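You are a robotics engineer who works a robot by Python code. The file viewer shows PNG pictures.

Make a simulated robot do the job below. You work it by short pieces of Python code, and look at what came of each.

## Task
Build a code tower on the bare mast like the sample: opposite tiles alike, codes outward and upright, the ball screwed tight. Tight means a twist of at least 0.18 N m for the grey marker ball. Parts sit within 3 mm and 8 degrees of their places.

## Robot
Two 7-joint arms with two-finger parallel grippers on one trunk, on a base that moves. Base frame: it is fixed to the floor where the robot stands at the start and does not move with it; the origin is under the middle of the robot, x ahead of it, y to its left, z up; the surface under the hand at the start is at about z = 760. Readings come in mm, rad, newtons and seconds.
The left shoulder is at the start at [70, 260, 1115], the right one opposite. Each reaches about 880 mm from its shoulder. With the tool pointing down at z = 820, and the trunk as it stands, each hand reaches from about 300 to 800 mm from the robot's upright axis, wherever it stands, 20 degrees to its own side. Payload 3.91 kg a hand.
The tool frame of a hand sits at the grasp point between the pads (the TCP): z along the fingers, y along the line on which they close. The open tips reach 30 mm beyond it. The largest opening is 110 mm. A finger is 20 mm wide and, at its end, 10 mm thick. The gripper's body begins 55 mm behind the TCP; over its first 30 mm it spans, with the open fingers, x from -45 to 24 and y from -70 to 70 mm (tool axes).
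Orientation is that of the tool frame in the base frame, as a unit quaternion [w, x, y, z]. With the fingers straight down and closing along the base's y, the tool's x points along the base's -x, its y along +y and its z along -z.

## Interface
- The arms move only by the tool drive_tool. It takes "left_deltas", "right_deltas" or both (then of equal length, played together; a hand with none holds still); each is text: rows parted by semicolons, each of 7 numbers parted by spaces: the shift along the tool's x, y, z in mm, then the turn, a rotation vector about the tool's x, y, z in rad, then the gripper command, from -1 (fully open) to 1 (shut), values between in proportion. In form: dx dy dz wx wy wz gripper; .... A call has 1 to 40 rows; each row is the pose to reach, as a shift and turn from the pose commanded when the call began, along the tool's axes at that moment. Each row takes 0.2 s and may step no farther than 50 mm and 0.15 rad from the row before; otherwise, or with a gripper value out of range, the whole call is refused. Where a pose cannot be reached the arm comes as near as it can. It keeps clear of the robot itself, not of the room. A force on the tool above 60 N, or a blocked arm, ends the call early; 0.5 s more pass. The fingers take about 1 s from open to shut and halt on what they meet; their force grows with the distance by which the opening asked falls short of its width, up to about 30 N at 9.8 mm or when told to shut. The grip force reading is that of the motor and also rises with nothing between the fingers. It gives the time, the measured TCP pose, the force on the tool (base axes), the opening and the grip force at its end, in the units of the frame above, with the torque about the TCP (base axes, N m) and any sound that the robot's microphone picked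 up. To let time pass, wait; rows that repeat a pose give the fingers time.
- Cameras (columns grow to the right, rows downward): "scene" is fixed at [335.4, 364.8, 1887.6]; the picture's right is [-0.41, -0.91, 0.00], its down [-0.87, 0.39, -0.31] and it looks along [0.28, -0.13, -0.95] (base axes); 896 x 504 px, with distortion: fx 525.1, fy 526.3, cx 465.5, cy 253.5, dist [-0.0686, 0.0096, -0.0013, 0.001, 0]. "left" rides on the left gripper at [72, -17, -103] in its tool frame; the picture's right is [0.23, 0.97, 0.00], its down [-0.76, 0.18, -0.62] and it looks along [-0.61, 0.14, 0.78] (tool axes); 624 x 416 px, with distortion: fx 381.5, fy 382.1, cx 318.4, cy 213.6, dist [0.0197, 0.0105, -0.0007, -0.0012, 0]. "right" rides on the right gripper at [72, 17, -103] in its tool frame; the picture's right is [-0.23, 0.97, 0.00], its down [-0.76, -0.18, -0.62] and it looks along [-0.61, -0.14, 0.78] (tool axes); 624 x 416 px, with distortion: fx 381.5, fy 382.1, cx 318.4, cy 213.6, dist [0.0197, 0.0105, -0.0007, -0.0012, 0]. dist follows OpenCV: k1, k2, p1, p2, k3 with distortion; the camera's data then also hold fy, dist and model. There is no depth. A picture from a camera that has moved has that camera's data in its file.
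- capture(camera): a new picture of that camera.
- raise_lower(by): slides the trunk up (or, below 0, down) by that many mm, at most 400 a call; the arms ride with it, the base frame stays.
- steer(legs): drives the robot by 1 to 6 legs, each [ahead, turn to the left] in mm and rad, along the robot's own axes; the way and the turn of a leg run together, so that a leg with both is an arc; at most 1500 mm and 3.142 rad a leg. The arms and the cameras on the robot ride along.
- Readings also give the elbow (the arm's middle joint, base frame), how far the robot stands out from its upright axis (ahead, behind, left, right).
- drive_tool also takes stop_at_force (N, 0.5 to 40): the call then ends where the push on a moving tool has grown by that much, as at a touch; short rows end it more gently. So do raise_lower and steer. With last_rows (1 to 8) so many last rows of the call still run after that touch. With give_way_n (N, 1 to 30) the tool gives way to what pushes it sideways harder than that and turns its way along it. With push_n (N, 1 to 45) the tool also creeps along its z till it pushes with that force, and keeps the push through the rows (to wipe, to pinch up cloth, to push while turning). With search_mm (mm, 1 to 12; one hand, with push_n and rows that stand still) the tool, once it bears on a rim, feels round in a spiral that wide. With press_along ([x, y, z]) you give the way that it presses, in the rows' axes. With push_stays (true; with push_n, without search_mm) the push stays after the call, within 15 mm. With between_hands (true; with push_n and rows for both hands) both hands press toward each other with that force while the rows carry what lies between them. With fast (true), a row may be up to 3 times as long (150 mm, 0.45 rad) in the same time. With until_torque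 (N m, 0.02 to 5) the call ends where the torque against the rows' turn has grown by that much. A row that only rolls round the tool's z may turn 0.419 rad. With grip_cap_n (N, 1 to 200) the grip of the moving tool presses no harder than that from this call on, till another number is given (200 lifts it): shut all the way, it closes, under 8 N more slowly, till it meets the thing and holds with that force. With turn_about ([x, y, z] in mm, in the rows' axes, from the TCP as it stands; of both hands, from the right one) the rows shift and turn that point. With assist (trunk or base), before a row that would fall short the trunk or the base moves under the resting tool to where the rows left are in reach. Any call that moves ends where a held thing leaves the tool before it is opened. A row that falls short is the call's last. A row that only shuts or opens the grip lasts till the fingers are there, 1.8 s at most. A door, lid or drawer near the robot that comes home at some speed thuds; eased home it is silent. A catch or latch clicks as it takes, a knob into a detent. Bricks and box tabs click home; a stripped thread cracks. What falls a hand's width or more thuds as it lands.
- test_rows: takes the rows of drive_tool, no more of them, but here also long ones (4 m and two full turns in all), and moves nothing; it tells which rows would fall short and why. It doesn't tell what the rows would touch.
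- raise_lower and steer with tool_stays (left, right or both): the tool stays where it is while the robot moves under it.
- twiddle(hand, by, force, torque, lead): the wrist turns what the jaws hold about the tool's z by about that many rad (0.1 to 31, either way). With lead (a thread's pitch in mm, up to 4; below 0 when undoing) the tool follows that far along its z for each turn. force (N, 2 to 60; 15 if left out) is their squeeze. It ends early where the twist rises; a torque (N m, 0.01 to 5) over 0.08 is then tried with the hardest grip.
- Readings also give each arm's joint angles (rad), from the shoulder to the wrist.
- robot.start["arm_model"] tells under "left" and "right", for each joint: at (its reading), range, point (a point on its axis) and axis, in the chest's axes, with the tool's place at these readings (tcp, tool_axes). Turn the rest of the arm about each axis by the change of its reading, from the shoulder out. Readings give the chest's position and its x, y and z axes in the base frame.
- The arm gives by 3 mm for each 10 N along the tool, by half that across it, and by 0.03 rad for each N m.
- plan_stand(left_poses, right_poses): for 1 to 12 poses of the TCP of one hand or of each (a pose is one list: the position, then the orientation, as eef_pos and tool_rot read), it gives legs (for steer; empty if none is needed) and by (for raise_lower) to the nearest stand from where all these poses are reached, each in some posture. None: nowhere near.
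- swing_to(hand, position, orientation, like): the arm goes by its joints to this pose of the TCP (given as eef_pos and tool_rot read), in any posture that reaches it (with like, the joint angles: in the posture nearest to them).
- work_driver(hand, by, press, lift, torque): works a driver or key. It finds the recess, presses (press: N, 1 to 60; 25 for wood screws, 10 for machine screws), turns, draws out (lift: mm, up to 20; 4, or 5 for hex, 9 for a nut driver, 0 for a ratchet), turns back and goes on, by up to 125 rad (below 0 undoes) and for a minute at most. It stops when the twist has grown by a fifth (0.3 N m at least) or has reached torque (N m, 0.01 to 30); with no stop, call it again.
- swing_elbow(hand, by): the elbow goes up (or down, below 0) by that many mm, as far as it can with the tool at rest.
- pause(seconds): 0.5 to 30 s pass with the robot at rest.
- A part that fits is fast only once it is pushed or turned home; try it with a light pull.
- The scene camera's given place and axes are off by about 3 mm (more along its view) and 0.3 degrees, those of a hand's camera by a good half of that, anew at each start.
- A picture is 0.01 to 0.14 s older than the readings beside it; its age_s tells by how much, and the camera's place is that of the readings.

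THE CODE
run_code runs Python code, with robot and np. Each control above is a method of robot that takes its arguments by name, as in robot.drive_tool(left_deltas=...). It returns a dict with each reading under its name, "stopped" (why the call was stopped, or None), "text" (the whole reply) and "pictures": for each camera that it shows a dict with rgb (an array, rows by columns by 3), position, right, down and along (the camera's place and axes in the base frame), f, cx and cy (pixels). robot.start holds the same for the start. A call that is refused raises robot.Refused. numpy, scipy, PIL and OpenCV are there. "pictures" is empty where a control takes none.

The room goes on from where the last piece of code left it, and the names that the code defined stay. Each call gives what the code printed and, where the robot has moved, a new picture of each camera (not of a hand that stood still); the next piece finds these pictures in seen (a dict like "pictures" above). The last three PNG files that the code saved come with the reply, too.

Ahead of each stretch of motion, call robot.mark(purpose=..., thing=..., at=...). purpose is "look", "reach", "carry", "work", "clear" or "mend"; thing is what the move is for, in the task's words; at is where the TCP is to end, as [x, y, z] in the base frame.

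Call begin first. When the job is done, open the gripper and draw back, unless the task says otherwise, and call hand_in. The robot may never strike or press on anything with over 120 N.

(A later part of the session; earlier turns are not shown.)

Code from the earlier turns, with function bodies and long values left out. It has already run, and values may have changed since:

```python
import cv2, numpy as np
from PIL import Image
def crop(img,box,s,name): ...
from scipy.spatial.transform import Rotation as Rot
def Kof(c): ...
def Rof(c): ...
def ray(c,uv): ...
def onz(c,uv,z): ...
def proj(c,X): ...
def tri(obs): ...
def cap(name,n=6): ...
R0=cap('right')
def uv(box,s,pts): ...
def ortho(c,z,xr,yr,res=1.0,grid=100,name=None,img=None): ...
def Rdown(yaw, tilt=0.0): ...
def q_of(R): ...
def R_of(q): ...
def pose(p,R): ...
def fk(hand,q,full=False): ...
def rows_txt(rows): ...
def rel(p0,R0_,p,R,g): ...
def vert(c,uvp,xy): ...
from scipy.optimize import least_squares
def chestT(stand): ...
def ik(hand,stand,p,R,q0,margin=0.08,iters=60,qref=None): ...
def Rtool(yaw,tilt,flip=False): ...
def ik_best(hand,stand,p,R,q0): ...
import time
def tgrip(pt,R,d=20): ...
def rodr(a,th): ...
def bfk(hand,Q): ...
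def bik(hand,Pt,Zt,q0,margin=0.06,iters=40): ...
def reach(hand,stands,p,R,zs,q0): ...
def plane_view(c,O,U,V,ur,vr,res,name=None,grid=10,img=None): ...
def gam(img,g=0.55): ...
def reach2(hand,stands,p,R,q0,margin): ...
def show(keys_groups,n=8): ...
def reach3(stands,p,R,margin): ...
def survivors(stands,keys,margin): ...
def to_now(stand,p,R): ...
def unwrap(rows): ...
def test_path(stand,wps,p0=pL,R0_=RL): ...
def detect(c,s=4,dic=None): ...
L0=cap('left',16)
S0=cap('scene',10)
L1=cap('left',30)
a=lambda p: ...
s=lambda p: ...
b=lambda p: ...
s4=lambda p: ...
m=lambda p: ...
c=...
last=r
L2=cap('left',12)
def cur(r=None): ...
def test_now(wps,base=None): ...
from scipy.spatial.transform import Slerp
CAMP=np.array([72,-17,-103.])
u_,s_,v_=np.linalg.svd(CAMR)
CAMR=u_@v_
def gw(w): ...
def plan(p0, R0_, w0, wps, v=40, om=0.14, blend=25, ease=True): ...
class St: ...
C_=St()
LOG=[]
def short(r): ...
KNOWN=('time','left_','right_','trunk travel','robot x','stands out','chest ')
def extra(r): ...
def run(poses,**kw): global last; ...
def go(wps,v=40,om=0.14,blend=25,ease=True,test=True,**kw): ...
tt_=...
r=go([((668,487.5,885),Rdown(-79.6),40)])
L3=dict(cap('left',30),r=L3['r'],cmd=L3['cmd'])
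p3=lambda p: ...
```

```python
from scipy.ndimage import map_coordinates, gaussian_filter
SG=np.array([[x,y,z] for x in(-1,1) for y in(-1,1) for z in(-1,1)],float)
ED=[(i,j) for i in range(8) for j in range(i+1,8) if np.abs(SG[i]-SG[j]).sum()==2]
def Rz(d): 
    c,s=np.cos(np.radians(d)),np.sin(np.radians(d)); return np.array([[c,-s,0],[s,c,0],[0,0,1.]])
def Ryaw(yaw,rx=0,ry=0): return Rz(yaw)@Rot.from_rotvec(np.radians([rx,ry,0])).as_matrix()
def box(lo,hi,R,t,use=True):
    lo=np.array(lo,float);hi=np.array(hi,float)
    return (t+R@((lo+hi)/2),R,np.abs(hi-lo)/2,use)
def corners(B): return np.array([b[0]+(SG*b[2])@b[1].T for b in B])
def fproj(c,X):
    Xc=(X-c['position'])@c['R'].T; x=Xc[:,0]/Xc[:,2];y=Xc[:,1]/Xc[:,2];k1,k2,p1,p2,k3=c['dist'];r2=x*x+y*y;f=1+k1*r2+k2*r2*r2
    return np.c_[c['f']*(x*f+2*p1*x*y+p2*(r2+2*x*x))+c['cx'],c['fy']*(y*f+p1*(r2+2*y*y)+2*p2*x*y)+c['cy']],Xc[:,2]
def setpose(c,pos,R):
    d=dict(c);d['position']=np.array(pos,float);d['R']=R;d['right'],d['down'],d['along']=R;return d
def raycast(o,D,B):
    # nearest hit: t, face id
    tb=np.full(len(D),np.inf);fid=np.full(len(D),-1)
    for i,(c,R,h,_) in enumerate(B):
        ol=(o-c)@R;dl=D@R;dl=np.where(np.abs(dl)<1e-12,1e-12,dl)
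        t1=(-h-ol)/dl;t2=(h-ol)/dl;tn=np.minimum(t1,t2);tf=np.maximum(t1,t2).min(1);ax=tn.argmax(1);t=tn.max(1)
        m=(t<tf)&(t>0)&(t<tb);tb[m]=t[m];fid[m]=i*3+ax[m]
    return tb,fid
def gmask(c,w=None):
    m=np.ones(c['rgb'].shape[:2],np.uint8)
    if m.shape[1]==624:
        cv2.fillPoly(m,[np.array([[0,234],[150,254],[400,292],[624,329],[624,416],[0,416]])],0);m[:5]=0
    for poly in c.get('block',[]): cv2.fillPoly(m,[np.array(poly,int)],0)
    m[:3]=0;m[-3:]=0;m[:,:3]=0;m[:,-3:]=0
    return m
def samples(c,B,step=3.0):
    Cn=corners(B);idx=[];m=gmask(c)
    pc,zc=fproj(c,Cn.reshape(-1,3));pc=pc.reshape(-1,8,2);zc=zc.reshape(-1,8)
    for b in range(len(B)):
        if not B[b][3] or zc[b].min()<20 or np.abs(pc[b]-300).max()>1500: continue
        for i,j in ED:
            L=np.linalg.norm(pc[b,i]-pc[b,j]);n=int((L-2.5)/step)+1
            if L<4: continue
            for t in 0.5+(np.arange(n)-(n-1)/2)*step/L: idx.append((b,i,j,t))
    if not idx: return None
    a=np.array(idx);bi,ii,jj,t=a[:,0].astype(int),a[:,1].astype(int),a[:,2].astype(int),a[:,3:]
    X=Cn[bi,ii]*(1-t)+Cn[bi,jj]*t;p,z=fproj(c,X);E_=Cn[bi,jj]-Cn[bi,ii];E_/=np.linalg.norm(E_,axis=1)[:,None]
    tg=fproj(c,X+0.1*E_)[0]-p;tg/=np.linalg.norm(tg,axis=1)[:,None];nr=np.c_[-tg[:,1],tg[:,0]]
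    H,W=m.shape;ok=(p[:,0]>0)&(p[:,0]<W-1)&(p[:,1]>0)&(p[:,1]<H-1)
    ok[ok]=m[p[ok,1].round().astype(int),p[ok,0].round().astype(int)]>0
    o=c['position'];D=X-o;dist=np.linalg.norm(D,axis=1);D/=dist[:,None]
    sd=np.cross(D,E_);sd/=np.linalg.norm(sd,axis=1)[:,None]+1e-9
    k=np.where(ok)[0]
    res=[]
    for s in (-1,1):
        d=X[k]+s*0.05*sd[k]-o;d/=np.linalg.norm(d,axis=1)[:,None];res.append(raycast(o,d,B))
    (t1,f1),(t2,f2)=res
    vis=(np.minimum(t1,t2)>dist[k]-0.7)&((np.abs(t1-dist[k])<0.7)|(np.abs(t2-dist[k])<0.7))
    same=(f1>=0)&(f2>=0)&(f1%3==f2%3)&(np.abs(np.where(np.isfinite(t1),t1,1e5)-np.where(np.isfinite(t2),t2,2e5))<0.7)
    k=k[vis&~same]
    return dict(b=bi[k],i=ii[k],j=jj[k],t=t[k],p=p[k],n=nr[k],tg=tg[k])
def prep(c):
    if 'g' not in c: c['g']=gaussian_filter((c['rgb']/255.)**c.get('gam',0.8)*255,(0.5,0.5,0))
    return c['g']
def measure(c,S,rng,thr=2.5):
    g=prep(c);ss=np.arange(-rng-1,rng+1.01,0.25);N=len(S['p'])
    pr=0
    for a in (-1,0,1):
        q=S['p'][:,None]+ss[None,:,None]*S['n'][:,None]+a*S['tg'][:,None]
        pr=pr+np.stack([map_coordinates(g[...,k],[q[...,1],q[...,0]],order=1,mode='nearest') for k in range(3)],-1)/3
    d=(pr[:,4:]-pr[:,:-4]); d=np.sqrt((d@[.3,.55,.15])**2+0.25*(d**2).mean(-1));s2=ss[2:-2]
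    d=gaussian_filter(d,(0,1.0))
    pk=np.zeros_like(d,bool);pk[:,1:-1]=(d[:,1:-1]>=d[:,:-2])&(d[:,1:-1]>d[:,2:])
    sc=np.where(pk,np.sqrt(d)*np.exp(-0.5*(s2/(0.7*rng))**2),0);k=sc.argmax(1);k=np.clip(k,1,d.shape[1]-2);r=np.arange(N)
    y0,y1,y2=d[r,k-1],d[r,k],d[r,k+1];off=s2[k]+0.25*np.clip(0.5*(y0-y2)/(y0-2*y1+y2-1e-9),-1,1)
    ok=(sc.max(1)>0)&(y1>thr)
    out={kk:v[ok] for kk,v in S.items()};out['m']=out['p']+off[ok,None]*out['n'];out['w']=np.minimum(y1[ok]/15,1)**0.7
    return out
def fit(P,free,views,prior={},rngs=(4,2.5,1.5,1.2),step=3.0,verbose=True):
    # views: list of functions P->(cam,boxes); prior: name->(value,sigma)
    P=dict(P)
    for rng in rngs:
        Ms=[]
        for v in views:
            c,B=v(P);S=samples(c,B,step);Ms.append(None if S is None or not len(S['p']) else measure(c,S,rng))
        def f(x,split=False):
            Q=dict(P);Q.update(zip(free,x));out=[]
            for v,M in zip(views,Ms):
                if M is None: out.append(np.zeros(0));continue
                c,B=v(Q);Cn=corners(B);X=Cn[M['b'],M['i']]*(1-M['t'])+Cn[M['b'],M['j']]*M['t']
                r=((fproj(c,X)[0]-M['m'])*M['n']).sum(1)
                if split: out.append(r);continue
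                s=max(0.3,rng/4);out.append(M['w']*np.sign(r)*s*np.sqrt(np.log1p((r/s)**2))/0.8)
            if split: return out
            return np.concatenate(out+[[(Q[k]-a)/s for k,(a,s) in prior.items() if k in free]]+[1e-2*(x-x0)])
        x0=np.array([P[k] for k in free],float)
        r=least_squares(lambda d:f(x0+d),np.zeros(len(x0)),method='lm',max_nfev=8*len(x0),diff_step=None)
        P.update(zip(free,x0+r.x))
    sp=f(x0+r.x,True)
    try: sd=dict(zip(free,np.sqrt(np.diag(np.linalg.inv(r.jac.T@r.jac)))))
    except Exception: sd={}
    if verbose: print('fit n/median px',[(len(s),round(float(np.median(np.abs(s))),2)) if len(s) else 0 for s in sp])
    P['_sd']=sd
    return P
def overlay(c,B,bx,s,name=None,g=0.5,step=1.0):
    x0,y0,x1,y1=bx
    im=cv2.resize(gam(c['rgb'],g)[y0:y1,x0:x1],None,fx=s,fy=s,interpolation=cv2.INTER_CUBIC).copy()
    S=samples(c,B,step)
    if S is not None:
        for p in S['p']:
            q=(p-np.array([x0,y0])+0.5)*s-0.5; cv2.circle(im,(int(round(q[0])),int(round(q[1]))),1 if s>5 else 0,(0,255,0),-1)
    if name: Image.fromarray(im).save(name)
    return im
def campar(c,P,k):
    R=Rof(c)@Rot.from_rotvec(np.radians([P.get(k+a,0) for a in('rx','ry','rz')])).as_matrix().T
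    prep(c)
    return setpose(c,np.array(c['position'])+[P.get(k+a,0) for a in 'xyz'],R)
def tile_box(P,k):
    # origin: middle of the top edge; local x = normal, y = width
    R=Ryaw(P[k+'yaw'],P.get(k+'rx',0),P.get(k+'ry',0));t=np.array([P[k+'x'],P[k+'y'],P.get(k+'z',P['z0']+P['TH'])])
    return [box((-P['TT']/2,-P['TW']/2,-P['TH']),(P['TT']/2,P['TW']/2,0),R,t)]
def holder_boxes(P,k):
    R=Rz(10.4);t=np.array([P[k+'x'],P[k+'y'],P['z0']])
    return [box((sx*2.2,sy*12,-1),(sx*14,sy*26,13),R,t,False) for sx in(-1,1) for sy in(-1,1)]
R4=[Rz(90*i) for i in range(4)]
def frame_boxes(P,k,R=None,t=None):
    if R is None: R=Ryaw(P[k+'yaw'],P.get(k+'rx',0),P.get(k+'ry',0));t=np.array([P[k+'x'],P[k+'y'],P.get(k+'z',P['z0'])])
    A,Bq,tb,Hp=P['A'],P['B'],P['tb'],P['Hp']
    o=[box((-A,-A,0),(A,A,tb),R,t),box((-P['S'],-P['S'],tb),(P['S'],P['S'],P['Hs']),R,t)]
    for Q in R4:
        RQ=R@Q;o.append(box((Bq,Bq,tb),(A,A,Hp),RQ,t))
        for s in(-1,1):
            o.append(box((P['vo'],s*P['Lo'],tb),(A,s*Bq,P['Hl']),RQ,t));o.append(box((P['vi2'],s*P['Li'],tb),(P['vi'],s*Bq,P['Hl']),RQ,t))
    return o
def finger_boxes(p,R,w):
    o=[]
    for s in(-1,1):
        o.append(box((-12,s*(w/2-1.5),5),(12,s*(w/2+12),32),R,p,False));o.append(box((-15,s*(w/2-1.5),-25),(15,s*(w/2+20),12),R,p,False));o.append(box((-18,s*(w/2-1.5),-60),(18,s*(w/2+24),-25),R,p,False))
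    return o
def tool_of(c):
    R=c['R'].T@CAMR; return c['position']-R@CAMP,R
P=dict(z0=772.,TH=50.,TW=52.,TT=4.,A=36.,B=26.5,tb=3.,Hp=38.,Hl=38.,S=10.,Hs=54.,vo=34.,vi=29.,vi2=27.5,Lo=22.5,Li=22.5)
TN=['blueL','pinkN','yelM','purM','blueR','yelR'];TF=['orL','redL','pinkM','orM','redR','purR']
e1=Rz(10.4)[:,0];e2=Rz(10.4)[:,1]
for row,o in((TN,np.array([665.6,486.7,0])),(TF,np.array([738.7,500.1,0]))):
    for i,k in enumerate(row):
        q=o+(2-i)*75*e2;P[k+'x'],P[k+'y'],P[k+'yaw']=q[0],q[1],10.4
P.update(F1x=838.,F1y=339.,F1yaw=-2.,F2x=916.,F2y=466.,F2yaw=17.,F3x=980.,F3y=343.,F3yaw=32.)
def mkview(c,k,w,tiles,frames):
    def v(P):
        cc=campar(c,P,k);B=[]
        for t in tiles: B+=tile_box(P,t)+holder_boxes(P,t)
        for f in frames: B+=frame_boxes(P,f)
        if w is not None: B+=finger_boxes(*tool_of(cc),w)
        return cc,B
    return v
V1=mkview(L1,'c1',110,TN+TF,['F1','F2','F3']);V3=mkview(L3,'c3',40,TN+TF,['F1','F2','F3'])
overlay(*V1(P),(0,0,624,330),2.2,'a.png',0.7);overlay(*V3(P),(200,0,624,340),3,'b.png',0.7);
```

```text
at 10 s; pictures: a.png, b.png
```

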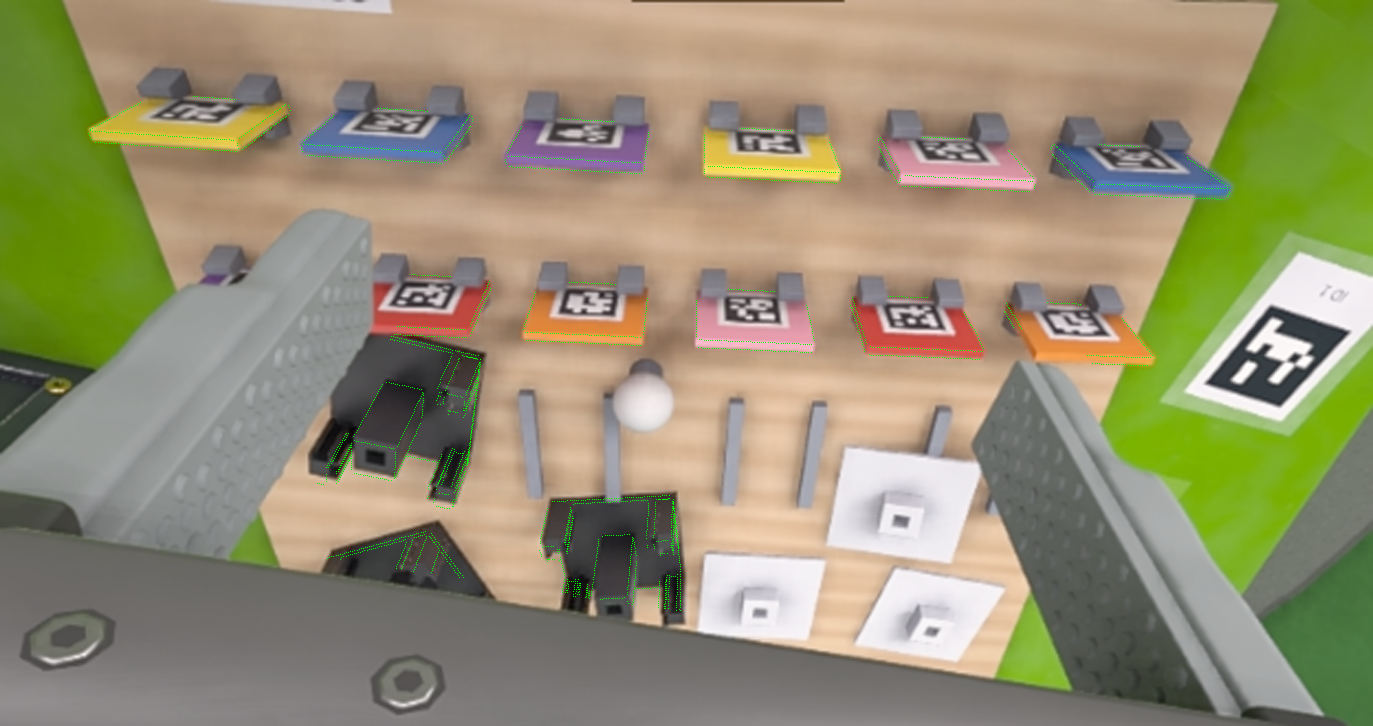

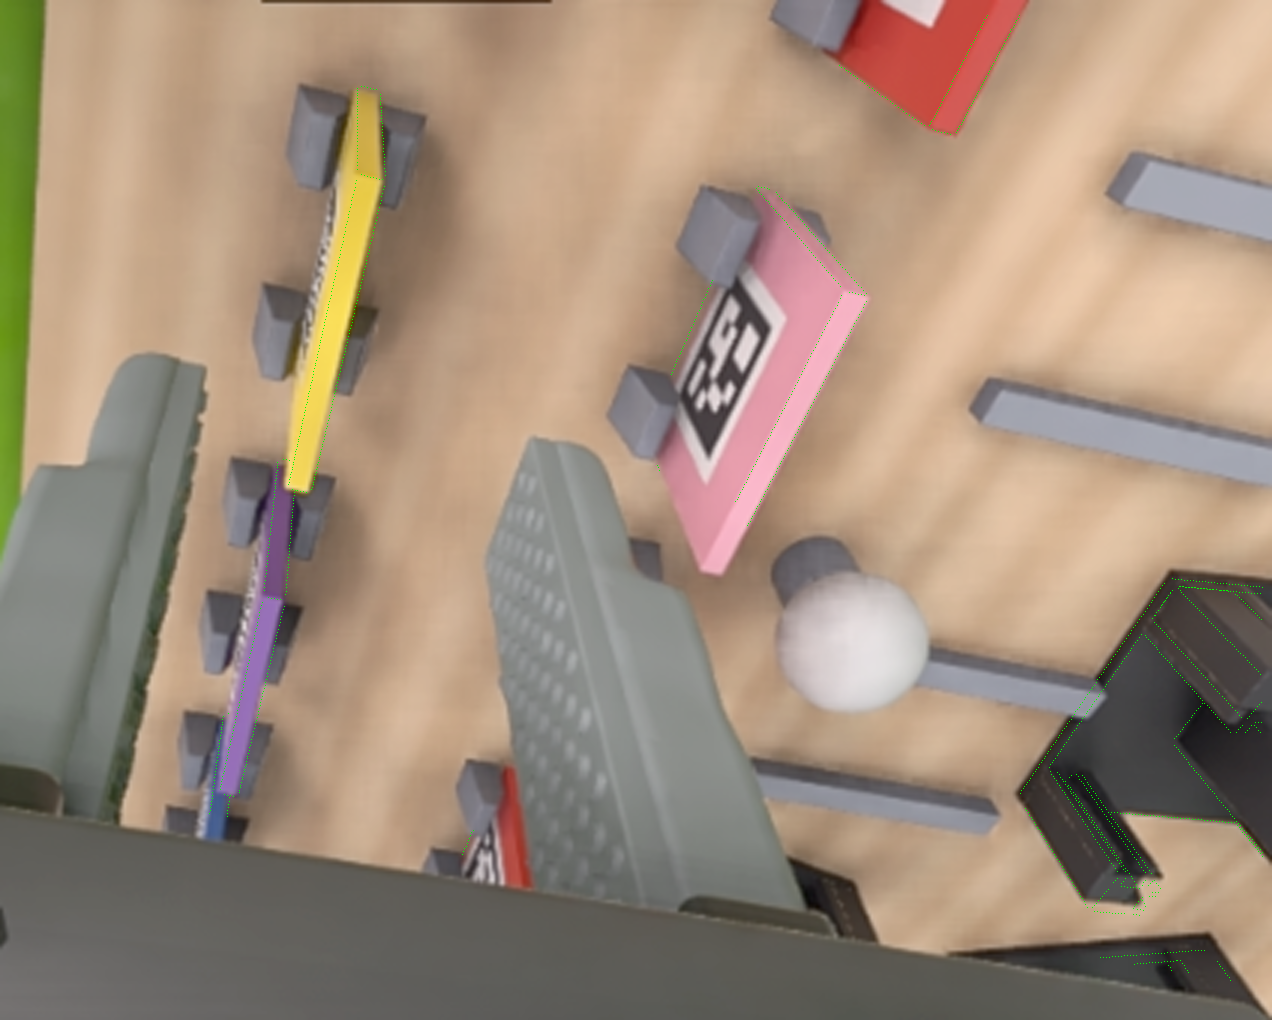

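```python
P.update(F3x=974.,F3y=345.,Hp=35.,Hl=35.)
V0=mkview(L0,'c0',110,TN+TF,[]);V2=mkview(L2,'c2',110,TN+TF,['F1','F2','F3']);VS=mkview(S0,'cs',None,TN+TF,['F1','F2','F3'])
prior={};free=[]
def addcam(k,sp=1.8,sr=0.25):
    for a in 'xyz': P.setdefault(k+a,0.);prior[k+a]=(0,sp)
    for a in('rx','ry','rz'): P.setdefault(k+a,0.);prior[k+a]=(0,sr)
    return [k+a for a in('x','y','z','rx','ry','rz')]
cams=addcam('c0')+addcam('c1')+addcam('c2')+addcam('c3')+addcam('cs',4,0.35)
tl=[]
for t in TN+TF:
    P.setdefault(t+'ry',0.);tl+=[t+'x',t+'y',t+'ry'];prior[t+'ry']=(0,1.0)
fr=[f+a for f in('F1','F2','F3') for a in('x','y','yaw')]
t0=time.time()
P=fit(P,cams+fr,[V0,V1,V2,V3,VS],prior,rngs=(5,3),step=4)
P=fit(P,cams+tl+fr+['z0','TH','TW','TT','A','Hp','Hs','S'],[V0,V1,V2,V3,VS],prior,rngs=(2.5,1.5),step=4)
print(time.time()-t0)
def pr(keys): print({k:round(float(P[k]),2) for k in keys})
pr(cams);pr(tl);pr(fr);pr(['z0','TH','TW','TT','A','Hp','Hs','S'])
P['Hl']=P['Hp']
overlay(*V3(P),(524,180,624,340),7,'a.png',0.45);overlay(*V1(P),(130,145,330,295),6,'b.png',0.45);
```

```text
fit n/median px [(312, 0.36), (944, 0.33), (974, 0.33), (510, 0.43), (497, 0.4)]
fit n/median px [(269, 0.29), (923, 0.2), (944, 0.2), (475, 0.22), (504, 0.24)]
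97.42362880706787
{'c0x': -0.45, 'c0y': 0.08, 'c0z': -2.48, 'c0rx': -0.01, 'c0ry': -0.09, 'c0rz': 0.09, 'c1x': -0.39, 'c1y': -0.16, 'c1z': 1.16, 'c1rx': -0.06, 'c1ry': -0.07, 'c1rz': -0.06, 'c2x': 0.15, 'c2y': -0.04, 'c2z': 1.39, 'c2rx': 0.05, 'c2ry': -0.02, 'c2rz': -0.04, 'c3x': 0.55, 'c3y': 0.15, 'c3z': -0.53, 'c3rx': -0.21, 'c3ry': 0.02, 'c3rz': -0.07, 'csx': 0.71, 'csy': -0.13, 'csz': 2.25, 'csrx': 0.13, 'csry': 0.17, 'csrz': 0.06}
{'blueLx': 638.12, 'blueLy': 634.35, 'blueLry': -0.33, 'pinkNx': 651.76, 'pinkNy': 560.11, 'pinkNry': -0.26, 'yelMx': 665.46, 'yelMy': 485.87, 'yelMry': -0.06, 'purMx': 679.04, 'purMy': 411.94, 'purMry': -0.06, 'blueRx': 692.87, 'blueRy': 337.77, 'blueRry': -0.38, 'yelRx': 706.26, 'yelRy': 263.87, 'yelRry': -0.18, 'orLx': 712.12, 'orLy': 647.99, 'orLry': -1.0, 'redLx': 725.9, 'redLy': 573.36, 'redLry': -0.83, 'pinkMx': 739.26, 'pinkMy': 499.38, 'pinkMry': -1.41, 'orMx': 752.97, 'orMy': 425.39, 'orMry': -1.16, 'redRx': 766.65, 'redRy': 351.61, 'redRry': -1.01, 'purRx': 779.46, 'purRy': 278.51, 'purRry': 0.22}
{'F1x': 836.18, 'F1y': 338.97, 'F1yaw': -3.03, 'F2x': 915.09, 'F2y': 466.63, 'F2yaw': 16.79, 'F3x': 972.6, 'F3y': 347.17, 'F3yaw': 32.34}
{'z0': 772.57, 'TH': 48.84, 'TW': 52.27, 'TT': 4.08, 'A': 36.96, 'Hp': 35.12, 'Hs': 54.12, 'S': 9.88}
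at 10 s; pictures: a.png, b.png
```

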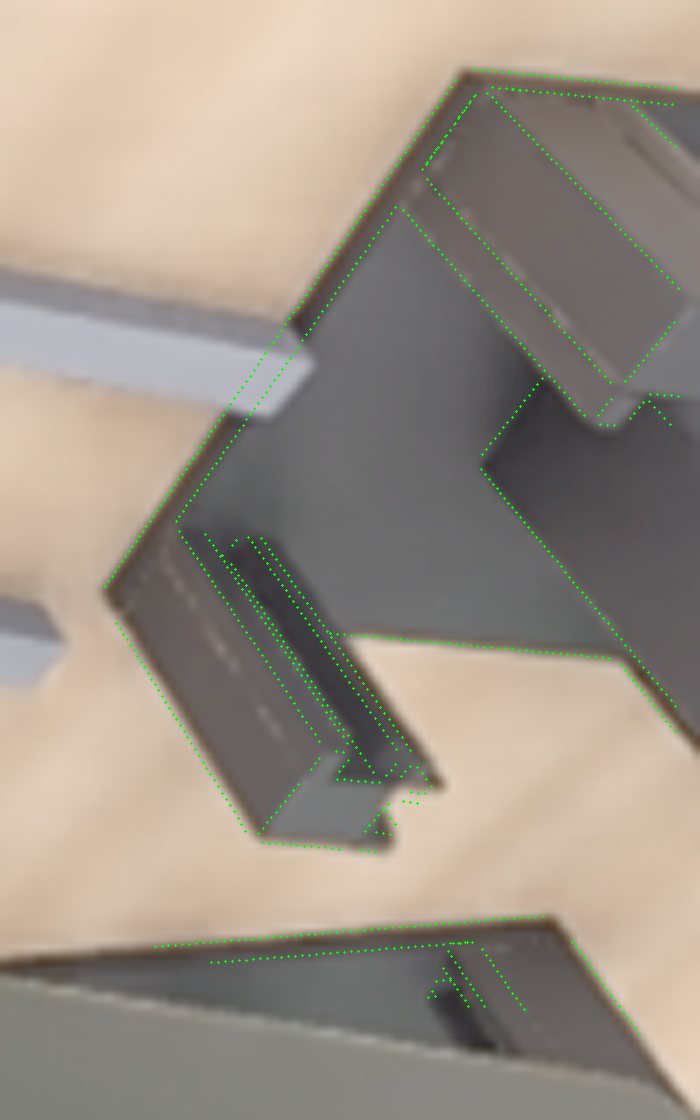

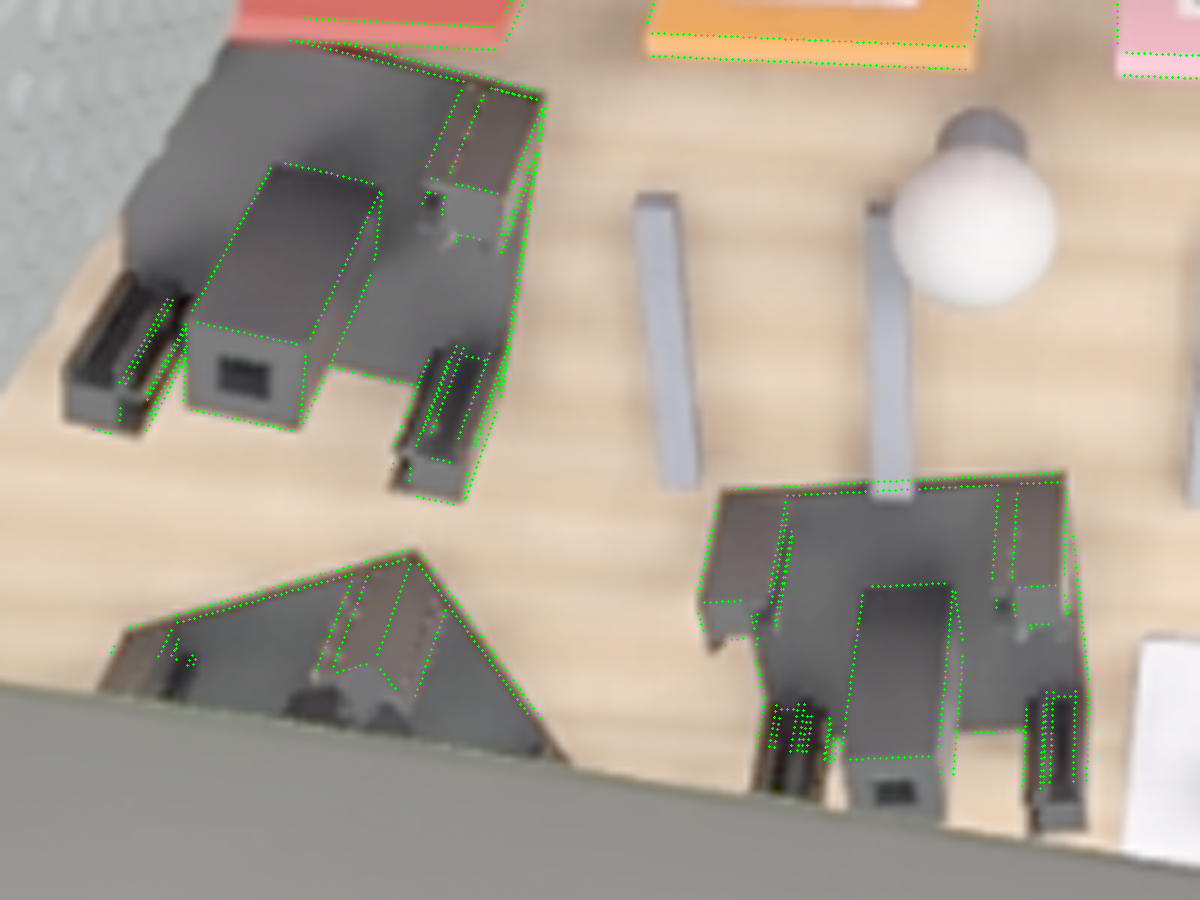

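```python
CT=setpose(L3,CAMP,CAMR)   # camera in tool axes
def onplane(c,uvp,n,d):
    r=ray(c,uvp);o=np.array(c['position']);n=np.array(n,float)
    return o+r*((d-o@n)/(r@n))[:,None]
crop(gam(L3['rgb'],0.7),(150,100,480,310),4,'a.png')
crop(gam(L1['rgb'],0.7),(0,80,200,260),5,'b.png')
crop(gam(L1['rgb'],0.7),(430,150,624,335),5,'c.png')
```

```text
at 10 s; pictures: a.png, b.png, c.png
```

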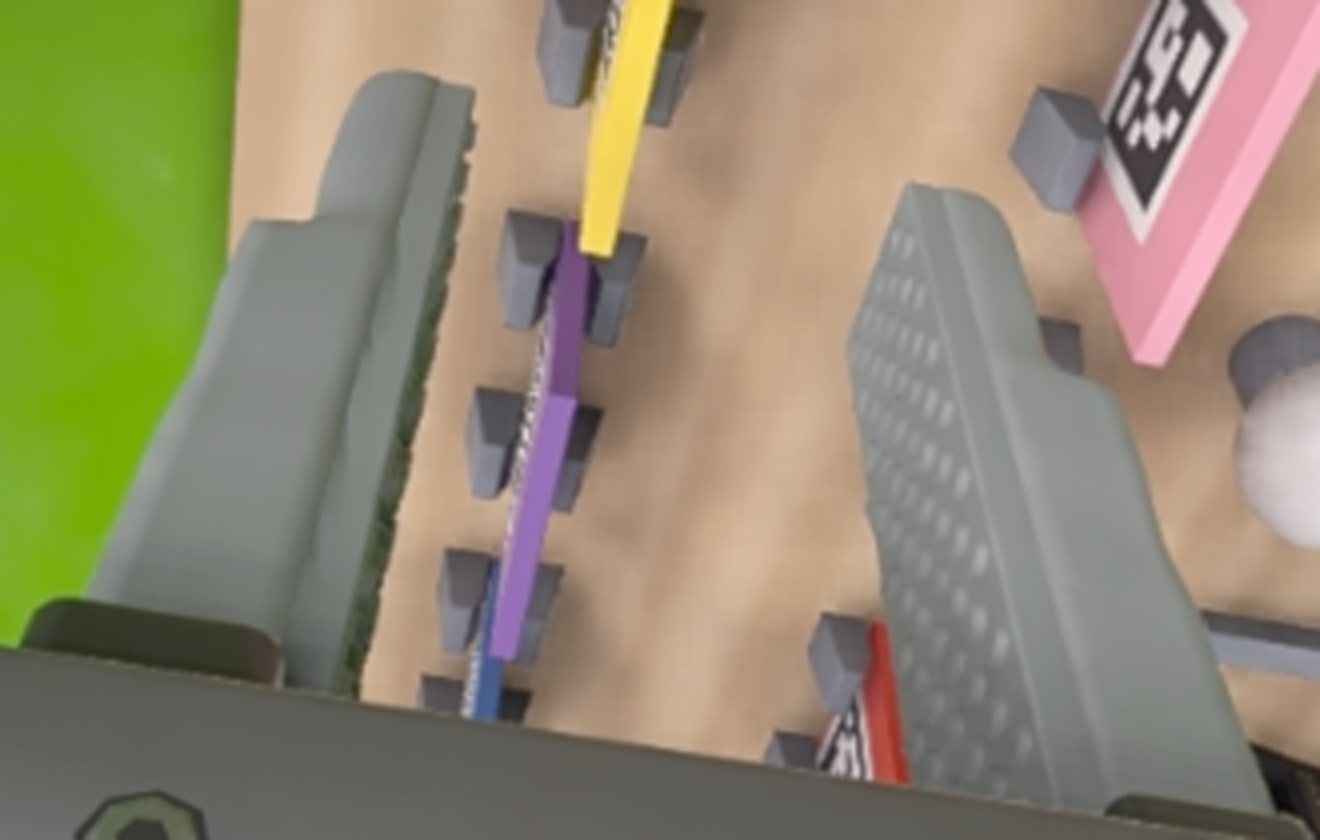

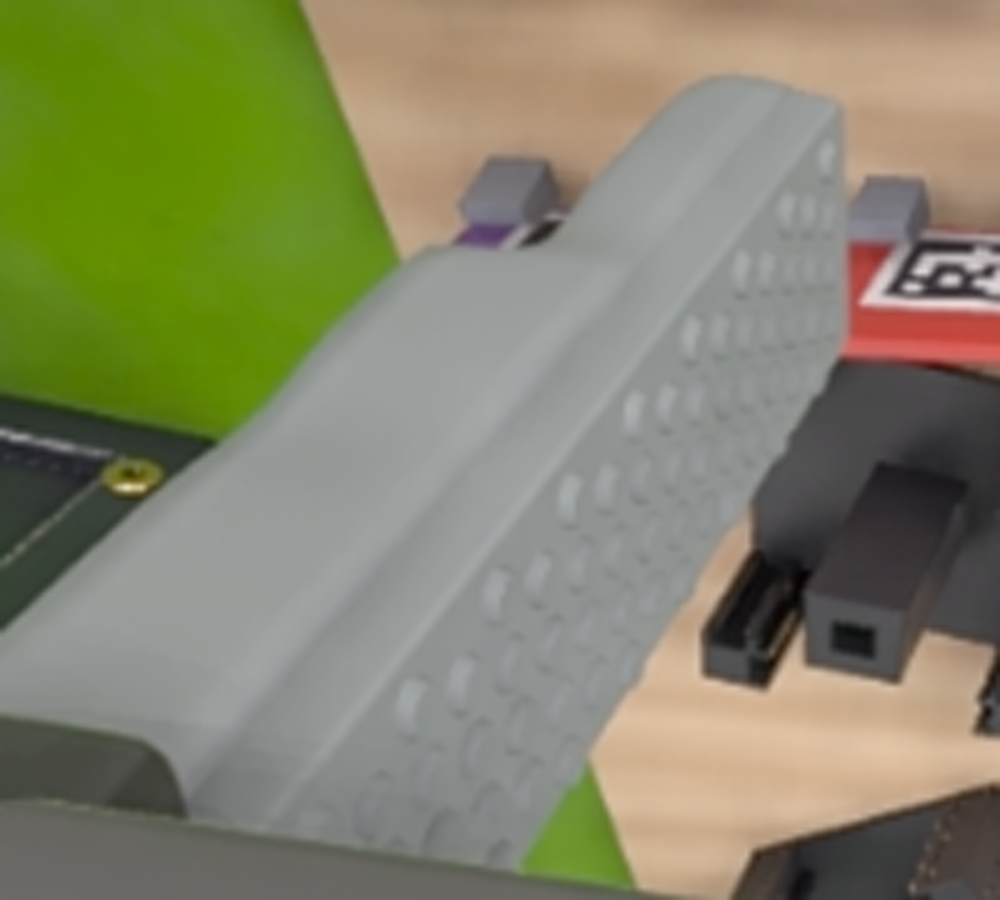

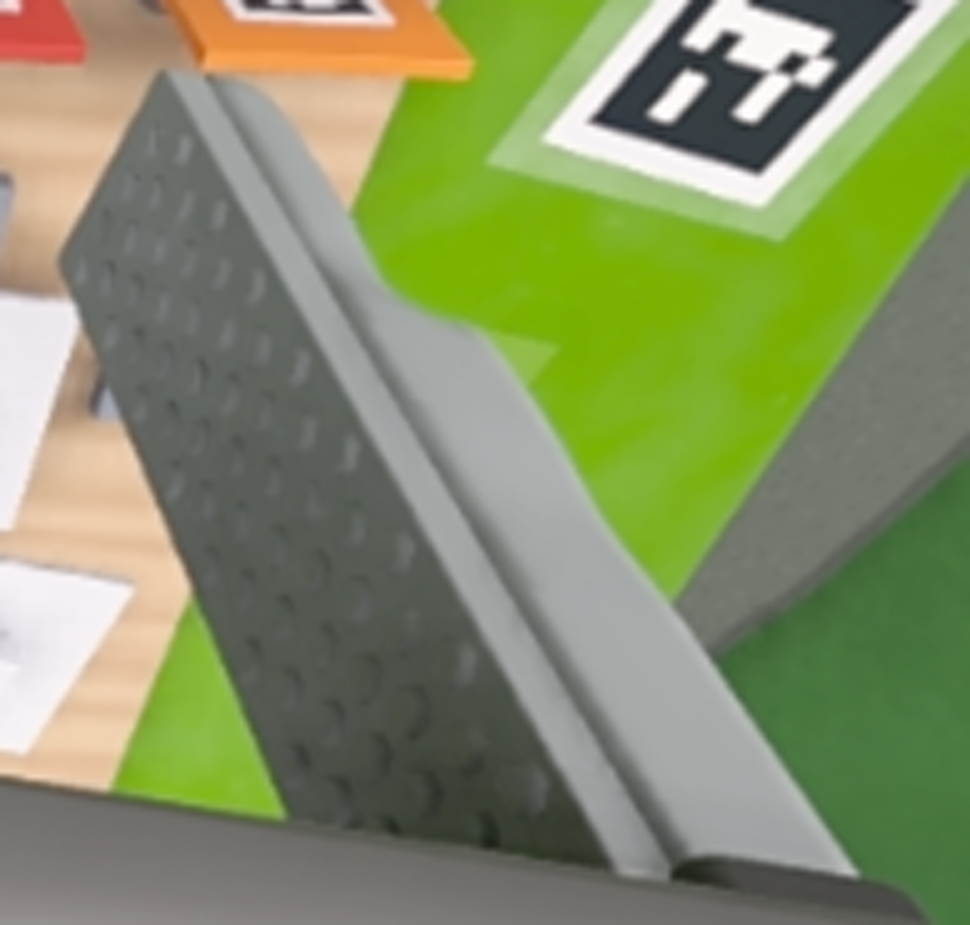

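```python
A_=lambda p:uv((150,100),4,[p])[0];B_=lambda p:uv((0,80),5,[p])[0];Cc=lambda p:uv((430,150),5,[p])[0]
d=(109.7-39.5)/2
for nm,s,pa,pb in [('L tip near',-1,(474,90),(840,104)),('R tip near',1,(908,182),(166,69)),('R tip far',1,(849,348),(58,262)),('L step',-1,(250,222),(412,256)),('R step',1,(1112,391),(478,330)),('L step in',-1,(314,220),(548,245)),('R step in',1,(1048,362),(385,283))]:
    c2=setpose(L3,CAMP-np.array([0,s*d,0]),CAMR)
    print(nm,tri([(CT,A_(pa)),(c2,(B_ if s<0 else Cc)(pb))]))
print(onplane(CT,[A_((474,90)),A_((908,182))],(0,0,1),30))
print('R pad near edge',onplane(CT,[A_((908,182)),A_((985,500)),A_((1060,800))],(0,1,0),19.75),'far edge',onplane(CT,[A_((849,348)),A_((880,570)),A_((912,780))],(0,1,0),19.75))
c3=campar(L3,P,'c3');pt,Rt=tool_of(c3);print(pt,np.degrees(Rot.from_matrix(Rt@Rdown(-79.6).T).as_rotvec()))
```

```text
L tip near (array([  9.073, -21.199,  25.87 ]), [array([ 0., -0.]), array([-0.,  0.])])
R tip near (array([ 9.335, 19.882, 25.326]), [array([-0. ,  0.1]), array([ 0. , -0.1])])
R tip far (array([-10.899,  20.469,  26.85 ]), [array([ 0., -0.]), array([-0.,  0.])])
L step (array([ 10.156, -34.556,  -5.359]), [array([-0.1,  0.7]), array([ 0.1, -0.8])])
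R step (array([ 8.471, 34.259, -2.095]), [array([ 0.1, -0.3]), array([-0.1,  0.3])])
L step in (array([  7.223, -31.039,   2.385]), [array([ 0.2, -1. ]), array([-0.2,  1.1])])
R step in (array([ 7.04 , 30.437,  3.318]), [array([ 0.2, -1.2]), array([-0.3,  1.2])])
[[  7.051 -21.334  30.   ]
 [  7.088  21.221  30.   ]]
R pad near edge [[  9.587  19.75   24.881]
 [  9.473  19.75  -21.056]
 [  9.617  19.75  -47.471]] far edge [[ -9.312  19.75   24.355]
 [-10.025  19.75   -7.749]
 [-10.059  19.75  -30.251]]
[669.546 488.809 885.127] [-0.217  0.009 -0.002]
at 10 s; pictures: none, as the robot has not moved
```

```python
CAMP=np.array([72.8,-16.6,-103.])
pt,Rt=tool_of(c3);C_.p=pt
ZT=P['z0']+P['TH']
tgt=np.array([P['yelMx'],P['yelMy'],ZT+13])
robot.mark(purpose='reach',thing='yellow tile',at=tgt.tolist())
poses=plan(C_.p,C_.R,C_.w,[(tgt+[0,0,25],C_.R,14),(tgt,C_.R,14)],v=18,blend=10)
r=run(poses+[(tgt,C_.R,0)])
def snap(n=12):
    c=cap('left',n);c['r']=last;c['cmd']=(C_.p.copy(),C_.R.copy());return c
L4=snap()
crop(gam(L4['rgb'],0.7),(200,60,624,330),3,'a.png')
```

```text
t 12.1 p [664.3 486.5 832.1] dR [-0.09  0.07  0.06] F [-0.3, -0.1, 1.1] T [0.02, -0.01, -0.01] w 2.9 gf 30.0 q [0.929, 2.196, -1.567, 1.986, -0.942, 0.127, 0.656] stop None | cmd [665.5 485.9 834.4] ["left joints allow a turn about the tool's z of: [3.665, -2.443]"]
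at 12 s; pictures: scene, left, a.png
```

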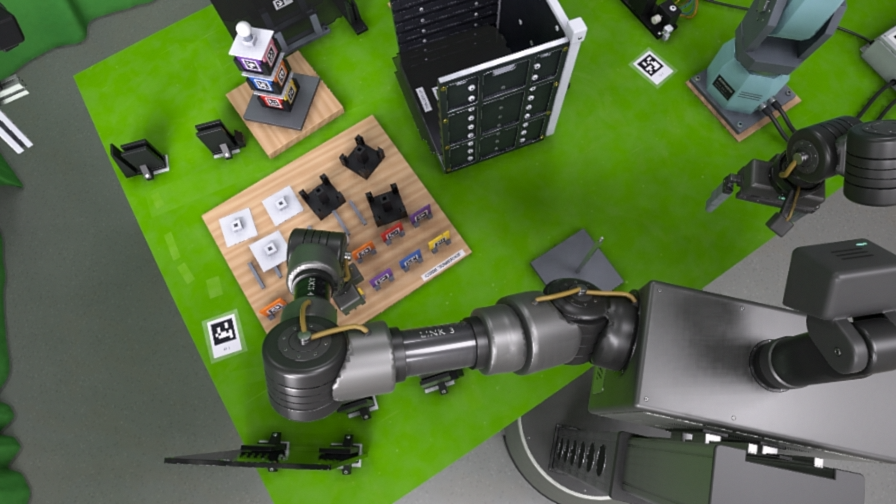

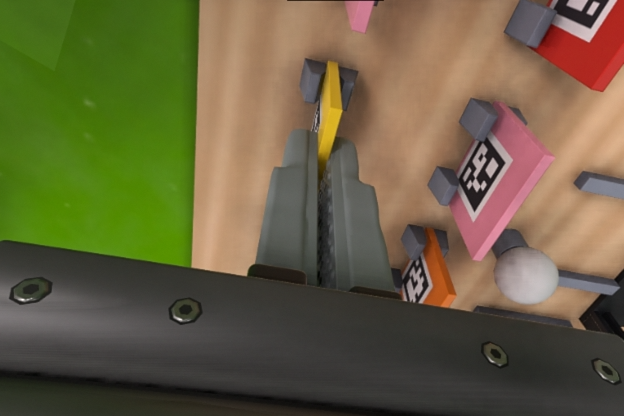

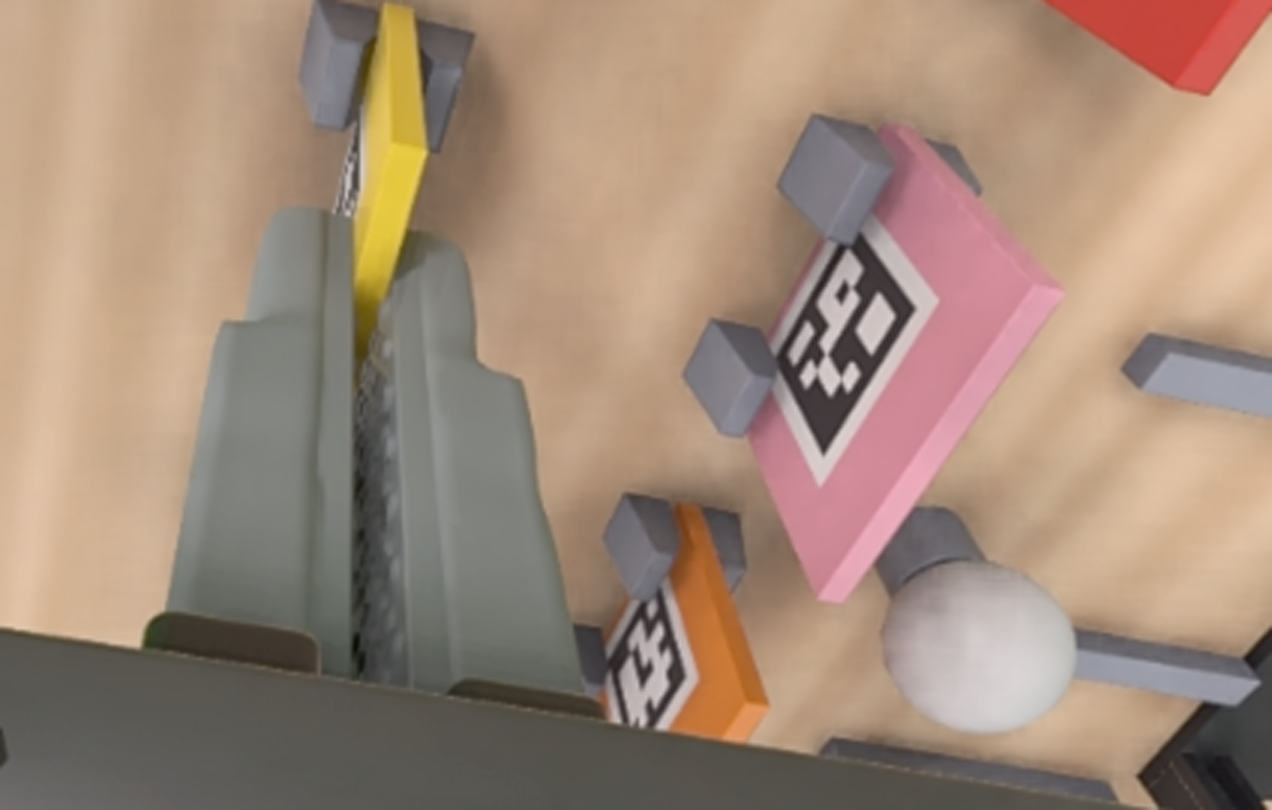

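```python
def finger_boxes(p,R,w):
    o=[]
    for s in(-1,1):
        o.append(box((-11.5,s*(w/2-0.5),0),(11,s*(w/2+12.5),29),R,p,False));o.append(box((-12,s*(w/2-0.5),-25),(12,s*(w/2+18),5),R,p,False));o.append(box((-14,s*(w/2-0.5),-60),(14,s*(w/2+22),-25),R,p,False))
    return o
V4=mkview(L4,'c4',3,TN+TF,['F2'])
P=fit(P,addcam('c4'),[V4],prior,rngs=(5,2.5,1.5))
c4=campar(L4,P,'c4');pt,Rt=tool_of(c4);print(pt,np.degrees(Rot.from_matrix(Rt@C_.R.T).as_rotvec()));pr(addcam('c4'))
VC=31.7
def slot(f,k):
    ang=P[f+'yaw']+90*k; return np.array([P[f+'x'],P[f+'y'],P['z0']])+VC*Rz(ang)[:,0],ang
sp_,ang=slot('F1',1);yaw=-79.6+(ang-190.4)
print(sp_,yaw)
hov=sp_+[0,0,P['Hp']+5+P['TH']+13]
robot.mark(purpose='carry',thing='yellow tile',at=(sp_+[0,0,3+P['TH']+13]).tolist())
r=go([(C_.p+[0,0,68],C_.R,0),((hov[0],hov[1],903),Rdown(yaw),0),(hov,Rdown(yaw),0)],v=[25,40,20],blend=[18,18])
L5=snap(24)
crop(gam(L5['rgb'],0.5),(150,0,500,300),3.5,'a.png')
```

```text
fit n/median px [(444, 0.29)]
[665.591 485.786 833.038] [-0.013 -0.107  0.061]
{'c4x': 0.66, 'c4y': 1.09, 'c4z': -0.23, 'c4rx': -0.03, 'c4ry': -0.18, 'c4rz': -0.02}
[837.854 370.627 772.566] -183.03043682294867
t 16.9 p [836.5 368.9 873.4] dR [0.12 0.11 0.28] F [-0.3, 0.4, -0.1] T [-0.01, -0.01, 0.01] w 2.9 gf 30.5 q [0.171, 1.885, -0.55, 1.7, -1.168, 0.26, -0.909] stop None | cmd [837.9 370.6 874.5] ["left joints allow a turn about the tool's z of: [2.269, -4.014]"]
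at 17 s; pictures: scene, left, a.png
```

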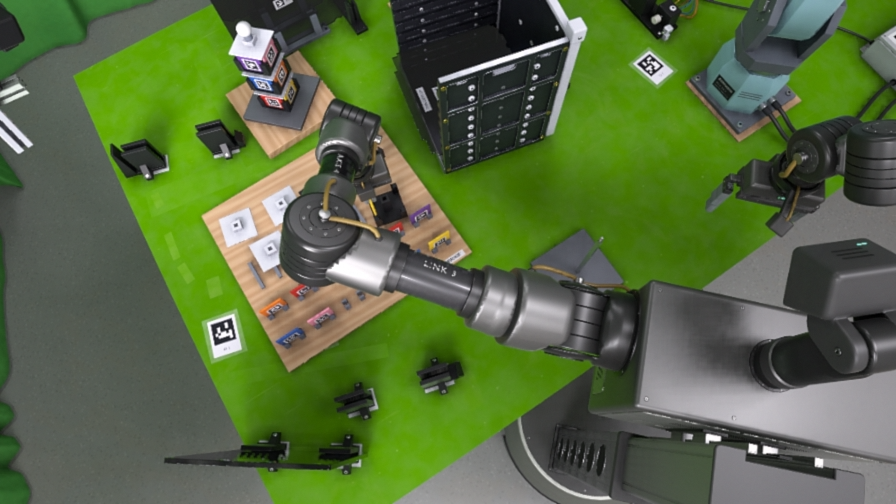

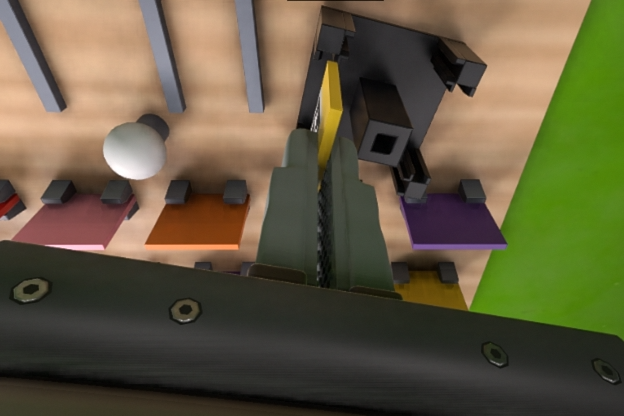

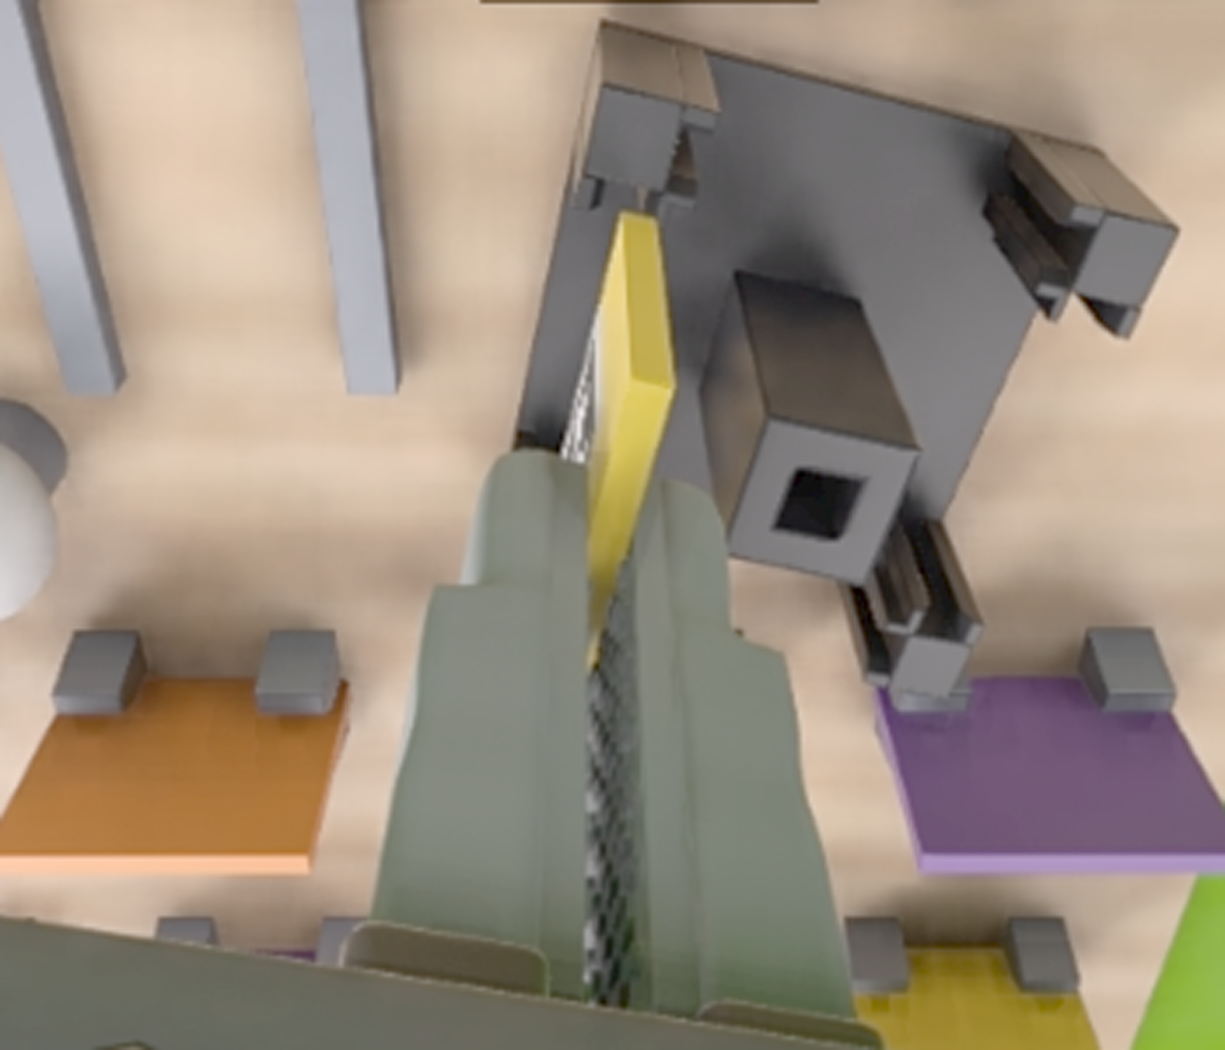

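```python
RTI=np.array([[0,1,0],[1,0,0],[0,0,-1.]])  # tile axes in tool axes
def held_tile(P,p,R,k):
    Rl=Rot.from_rotvec(np.radians([P.get(k+'rx',0),P.get(k+'ry',0),P.get(k+'rz',0)])).as_matrix()@RTI
    t=p+R@np.array([P[k+'x'],P[k+'y'],P[k+'z']])
    return [box((-P['TT']/2,-P['TW']/2,-P['TH']),(P['TT']/2,P['TW']/2,0),R@Rl,t)]
def mkview(c,k,w,tiles,frames,held=None,placed=()):
    def v(P):
        cc=campar(c,P,k);B=[]
        for t in tiles: B+=tile_box(P,t)+holder_boxes(P,t)
        for t in placed: B+=tile_box(P,t)
        for f in frames: B+=frame_boxes(P,f)
        if w is not None: B+=finger_boxes(*tool_of(cc),w)
        if held: B+=held_tile(P,*tool_of(cc),held)
        return cc,B
    return v
P.update(h1x=0.,h1y=0.,h1z=11.7,h1ry=0.,h1rx=0.,h1rz=0.,Hl=35.)
L5['gam']=0.6
V5=mkview(L5,'c5',3,['orM','pinkM','purR','redR','yelR'],['F1'],'h1')
prior.update(h1ry=(0,0.3),h1rx=(0,0.3),h1rz=(0,0.3),h1z=(11.7,0.4))
t0=time.time()
P=fit(P,addcam('c5'),[V5],prior,rngs=(6,3))
P=fit(P,addcam('c5')+['h1x','h1y','h1z','h1ry','h1rx','F1x','F1y','F1yaw'],[V5],prior,rngs=(2.5,1.5),step=2)
print(time.time()-t0)
pr(addcam('c5')+['h1x','h1y','h1z','h1ry','h1rx','F1x','F1y','F1yaw'])
overlay(*V5(P),(300,0,380,80),13,'a.png',0.45);overlay(*V5(P),(380,25,500,210),6,'b.png',0.45);
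crop(gam(L5['rgb'],0.45),(420,30,495,105),14,'c.png')
```

```text
fit n/median px [(910, 0.48)]
fit n/median px [(1275, 0.32)]
2.791517496109009
{'c5x': 2.58, 'c5y': -1.54, 'c5z': -0.04, 'c5rx': 0.14, 'c5ry': 0.07, 'c5rz': -0.34, 'h1x': -0.04, 'h1y': -0.18, 'h1z': 11.68, 'h1ry': 0.1, 'h1rx': -0.05, 'F1x': 836.61, 'F1y': 339.21, 'F1yaw': -3.21}
at 17 s; pictures: a.png, b.png, c.png
```

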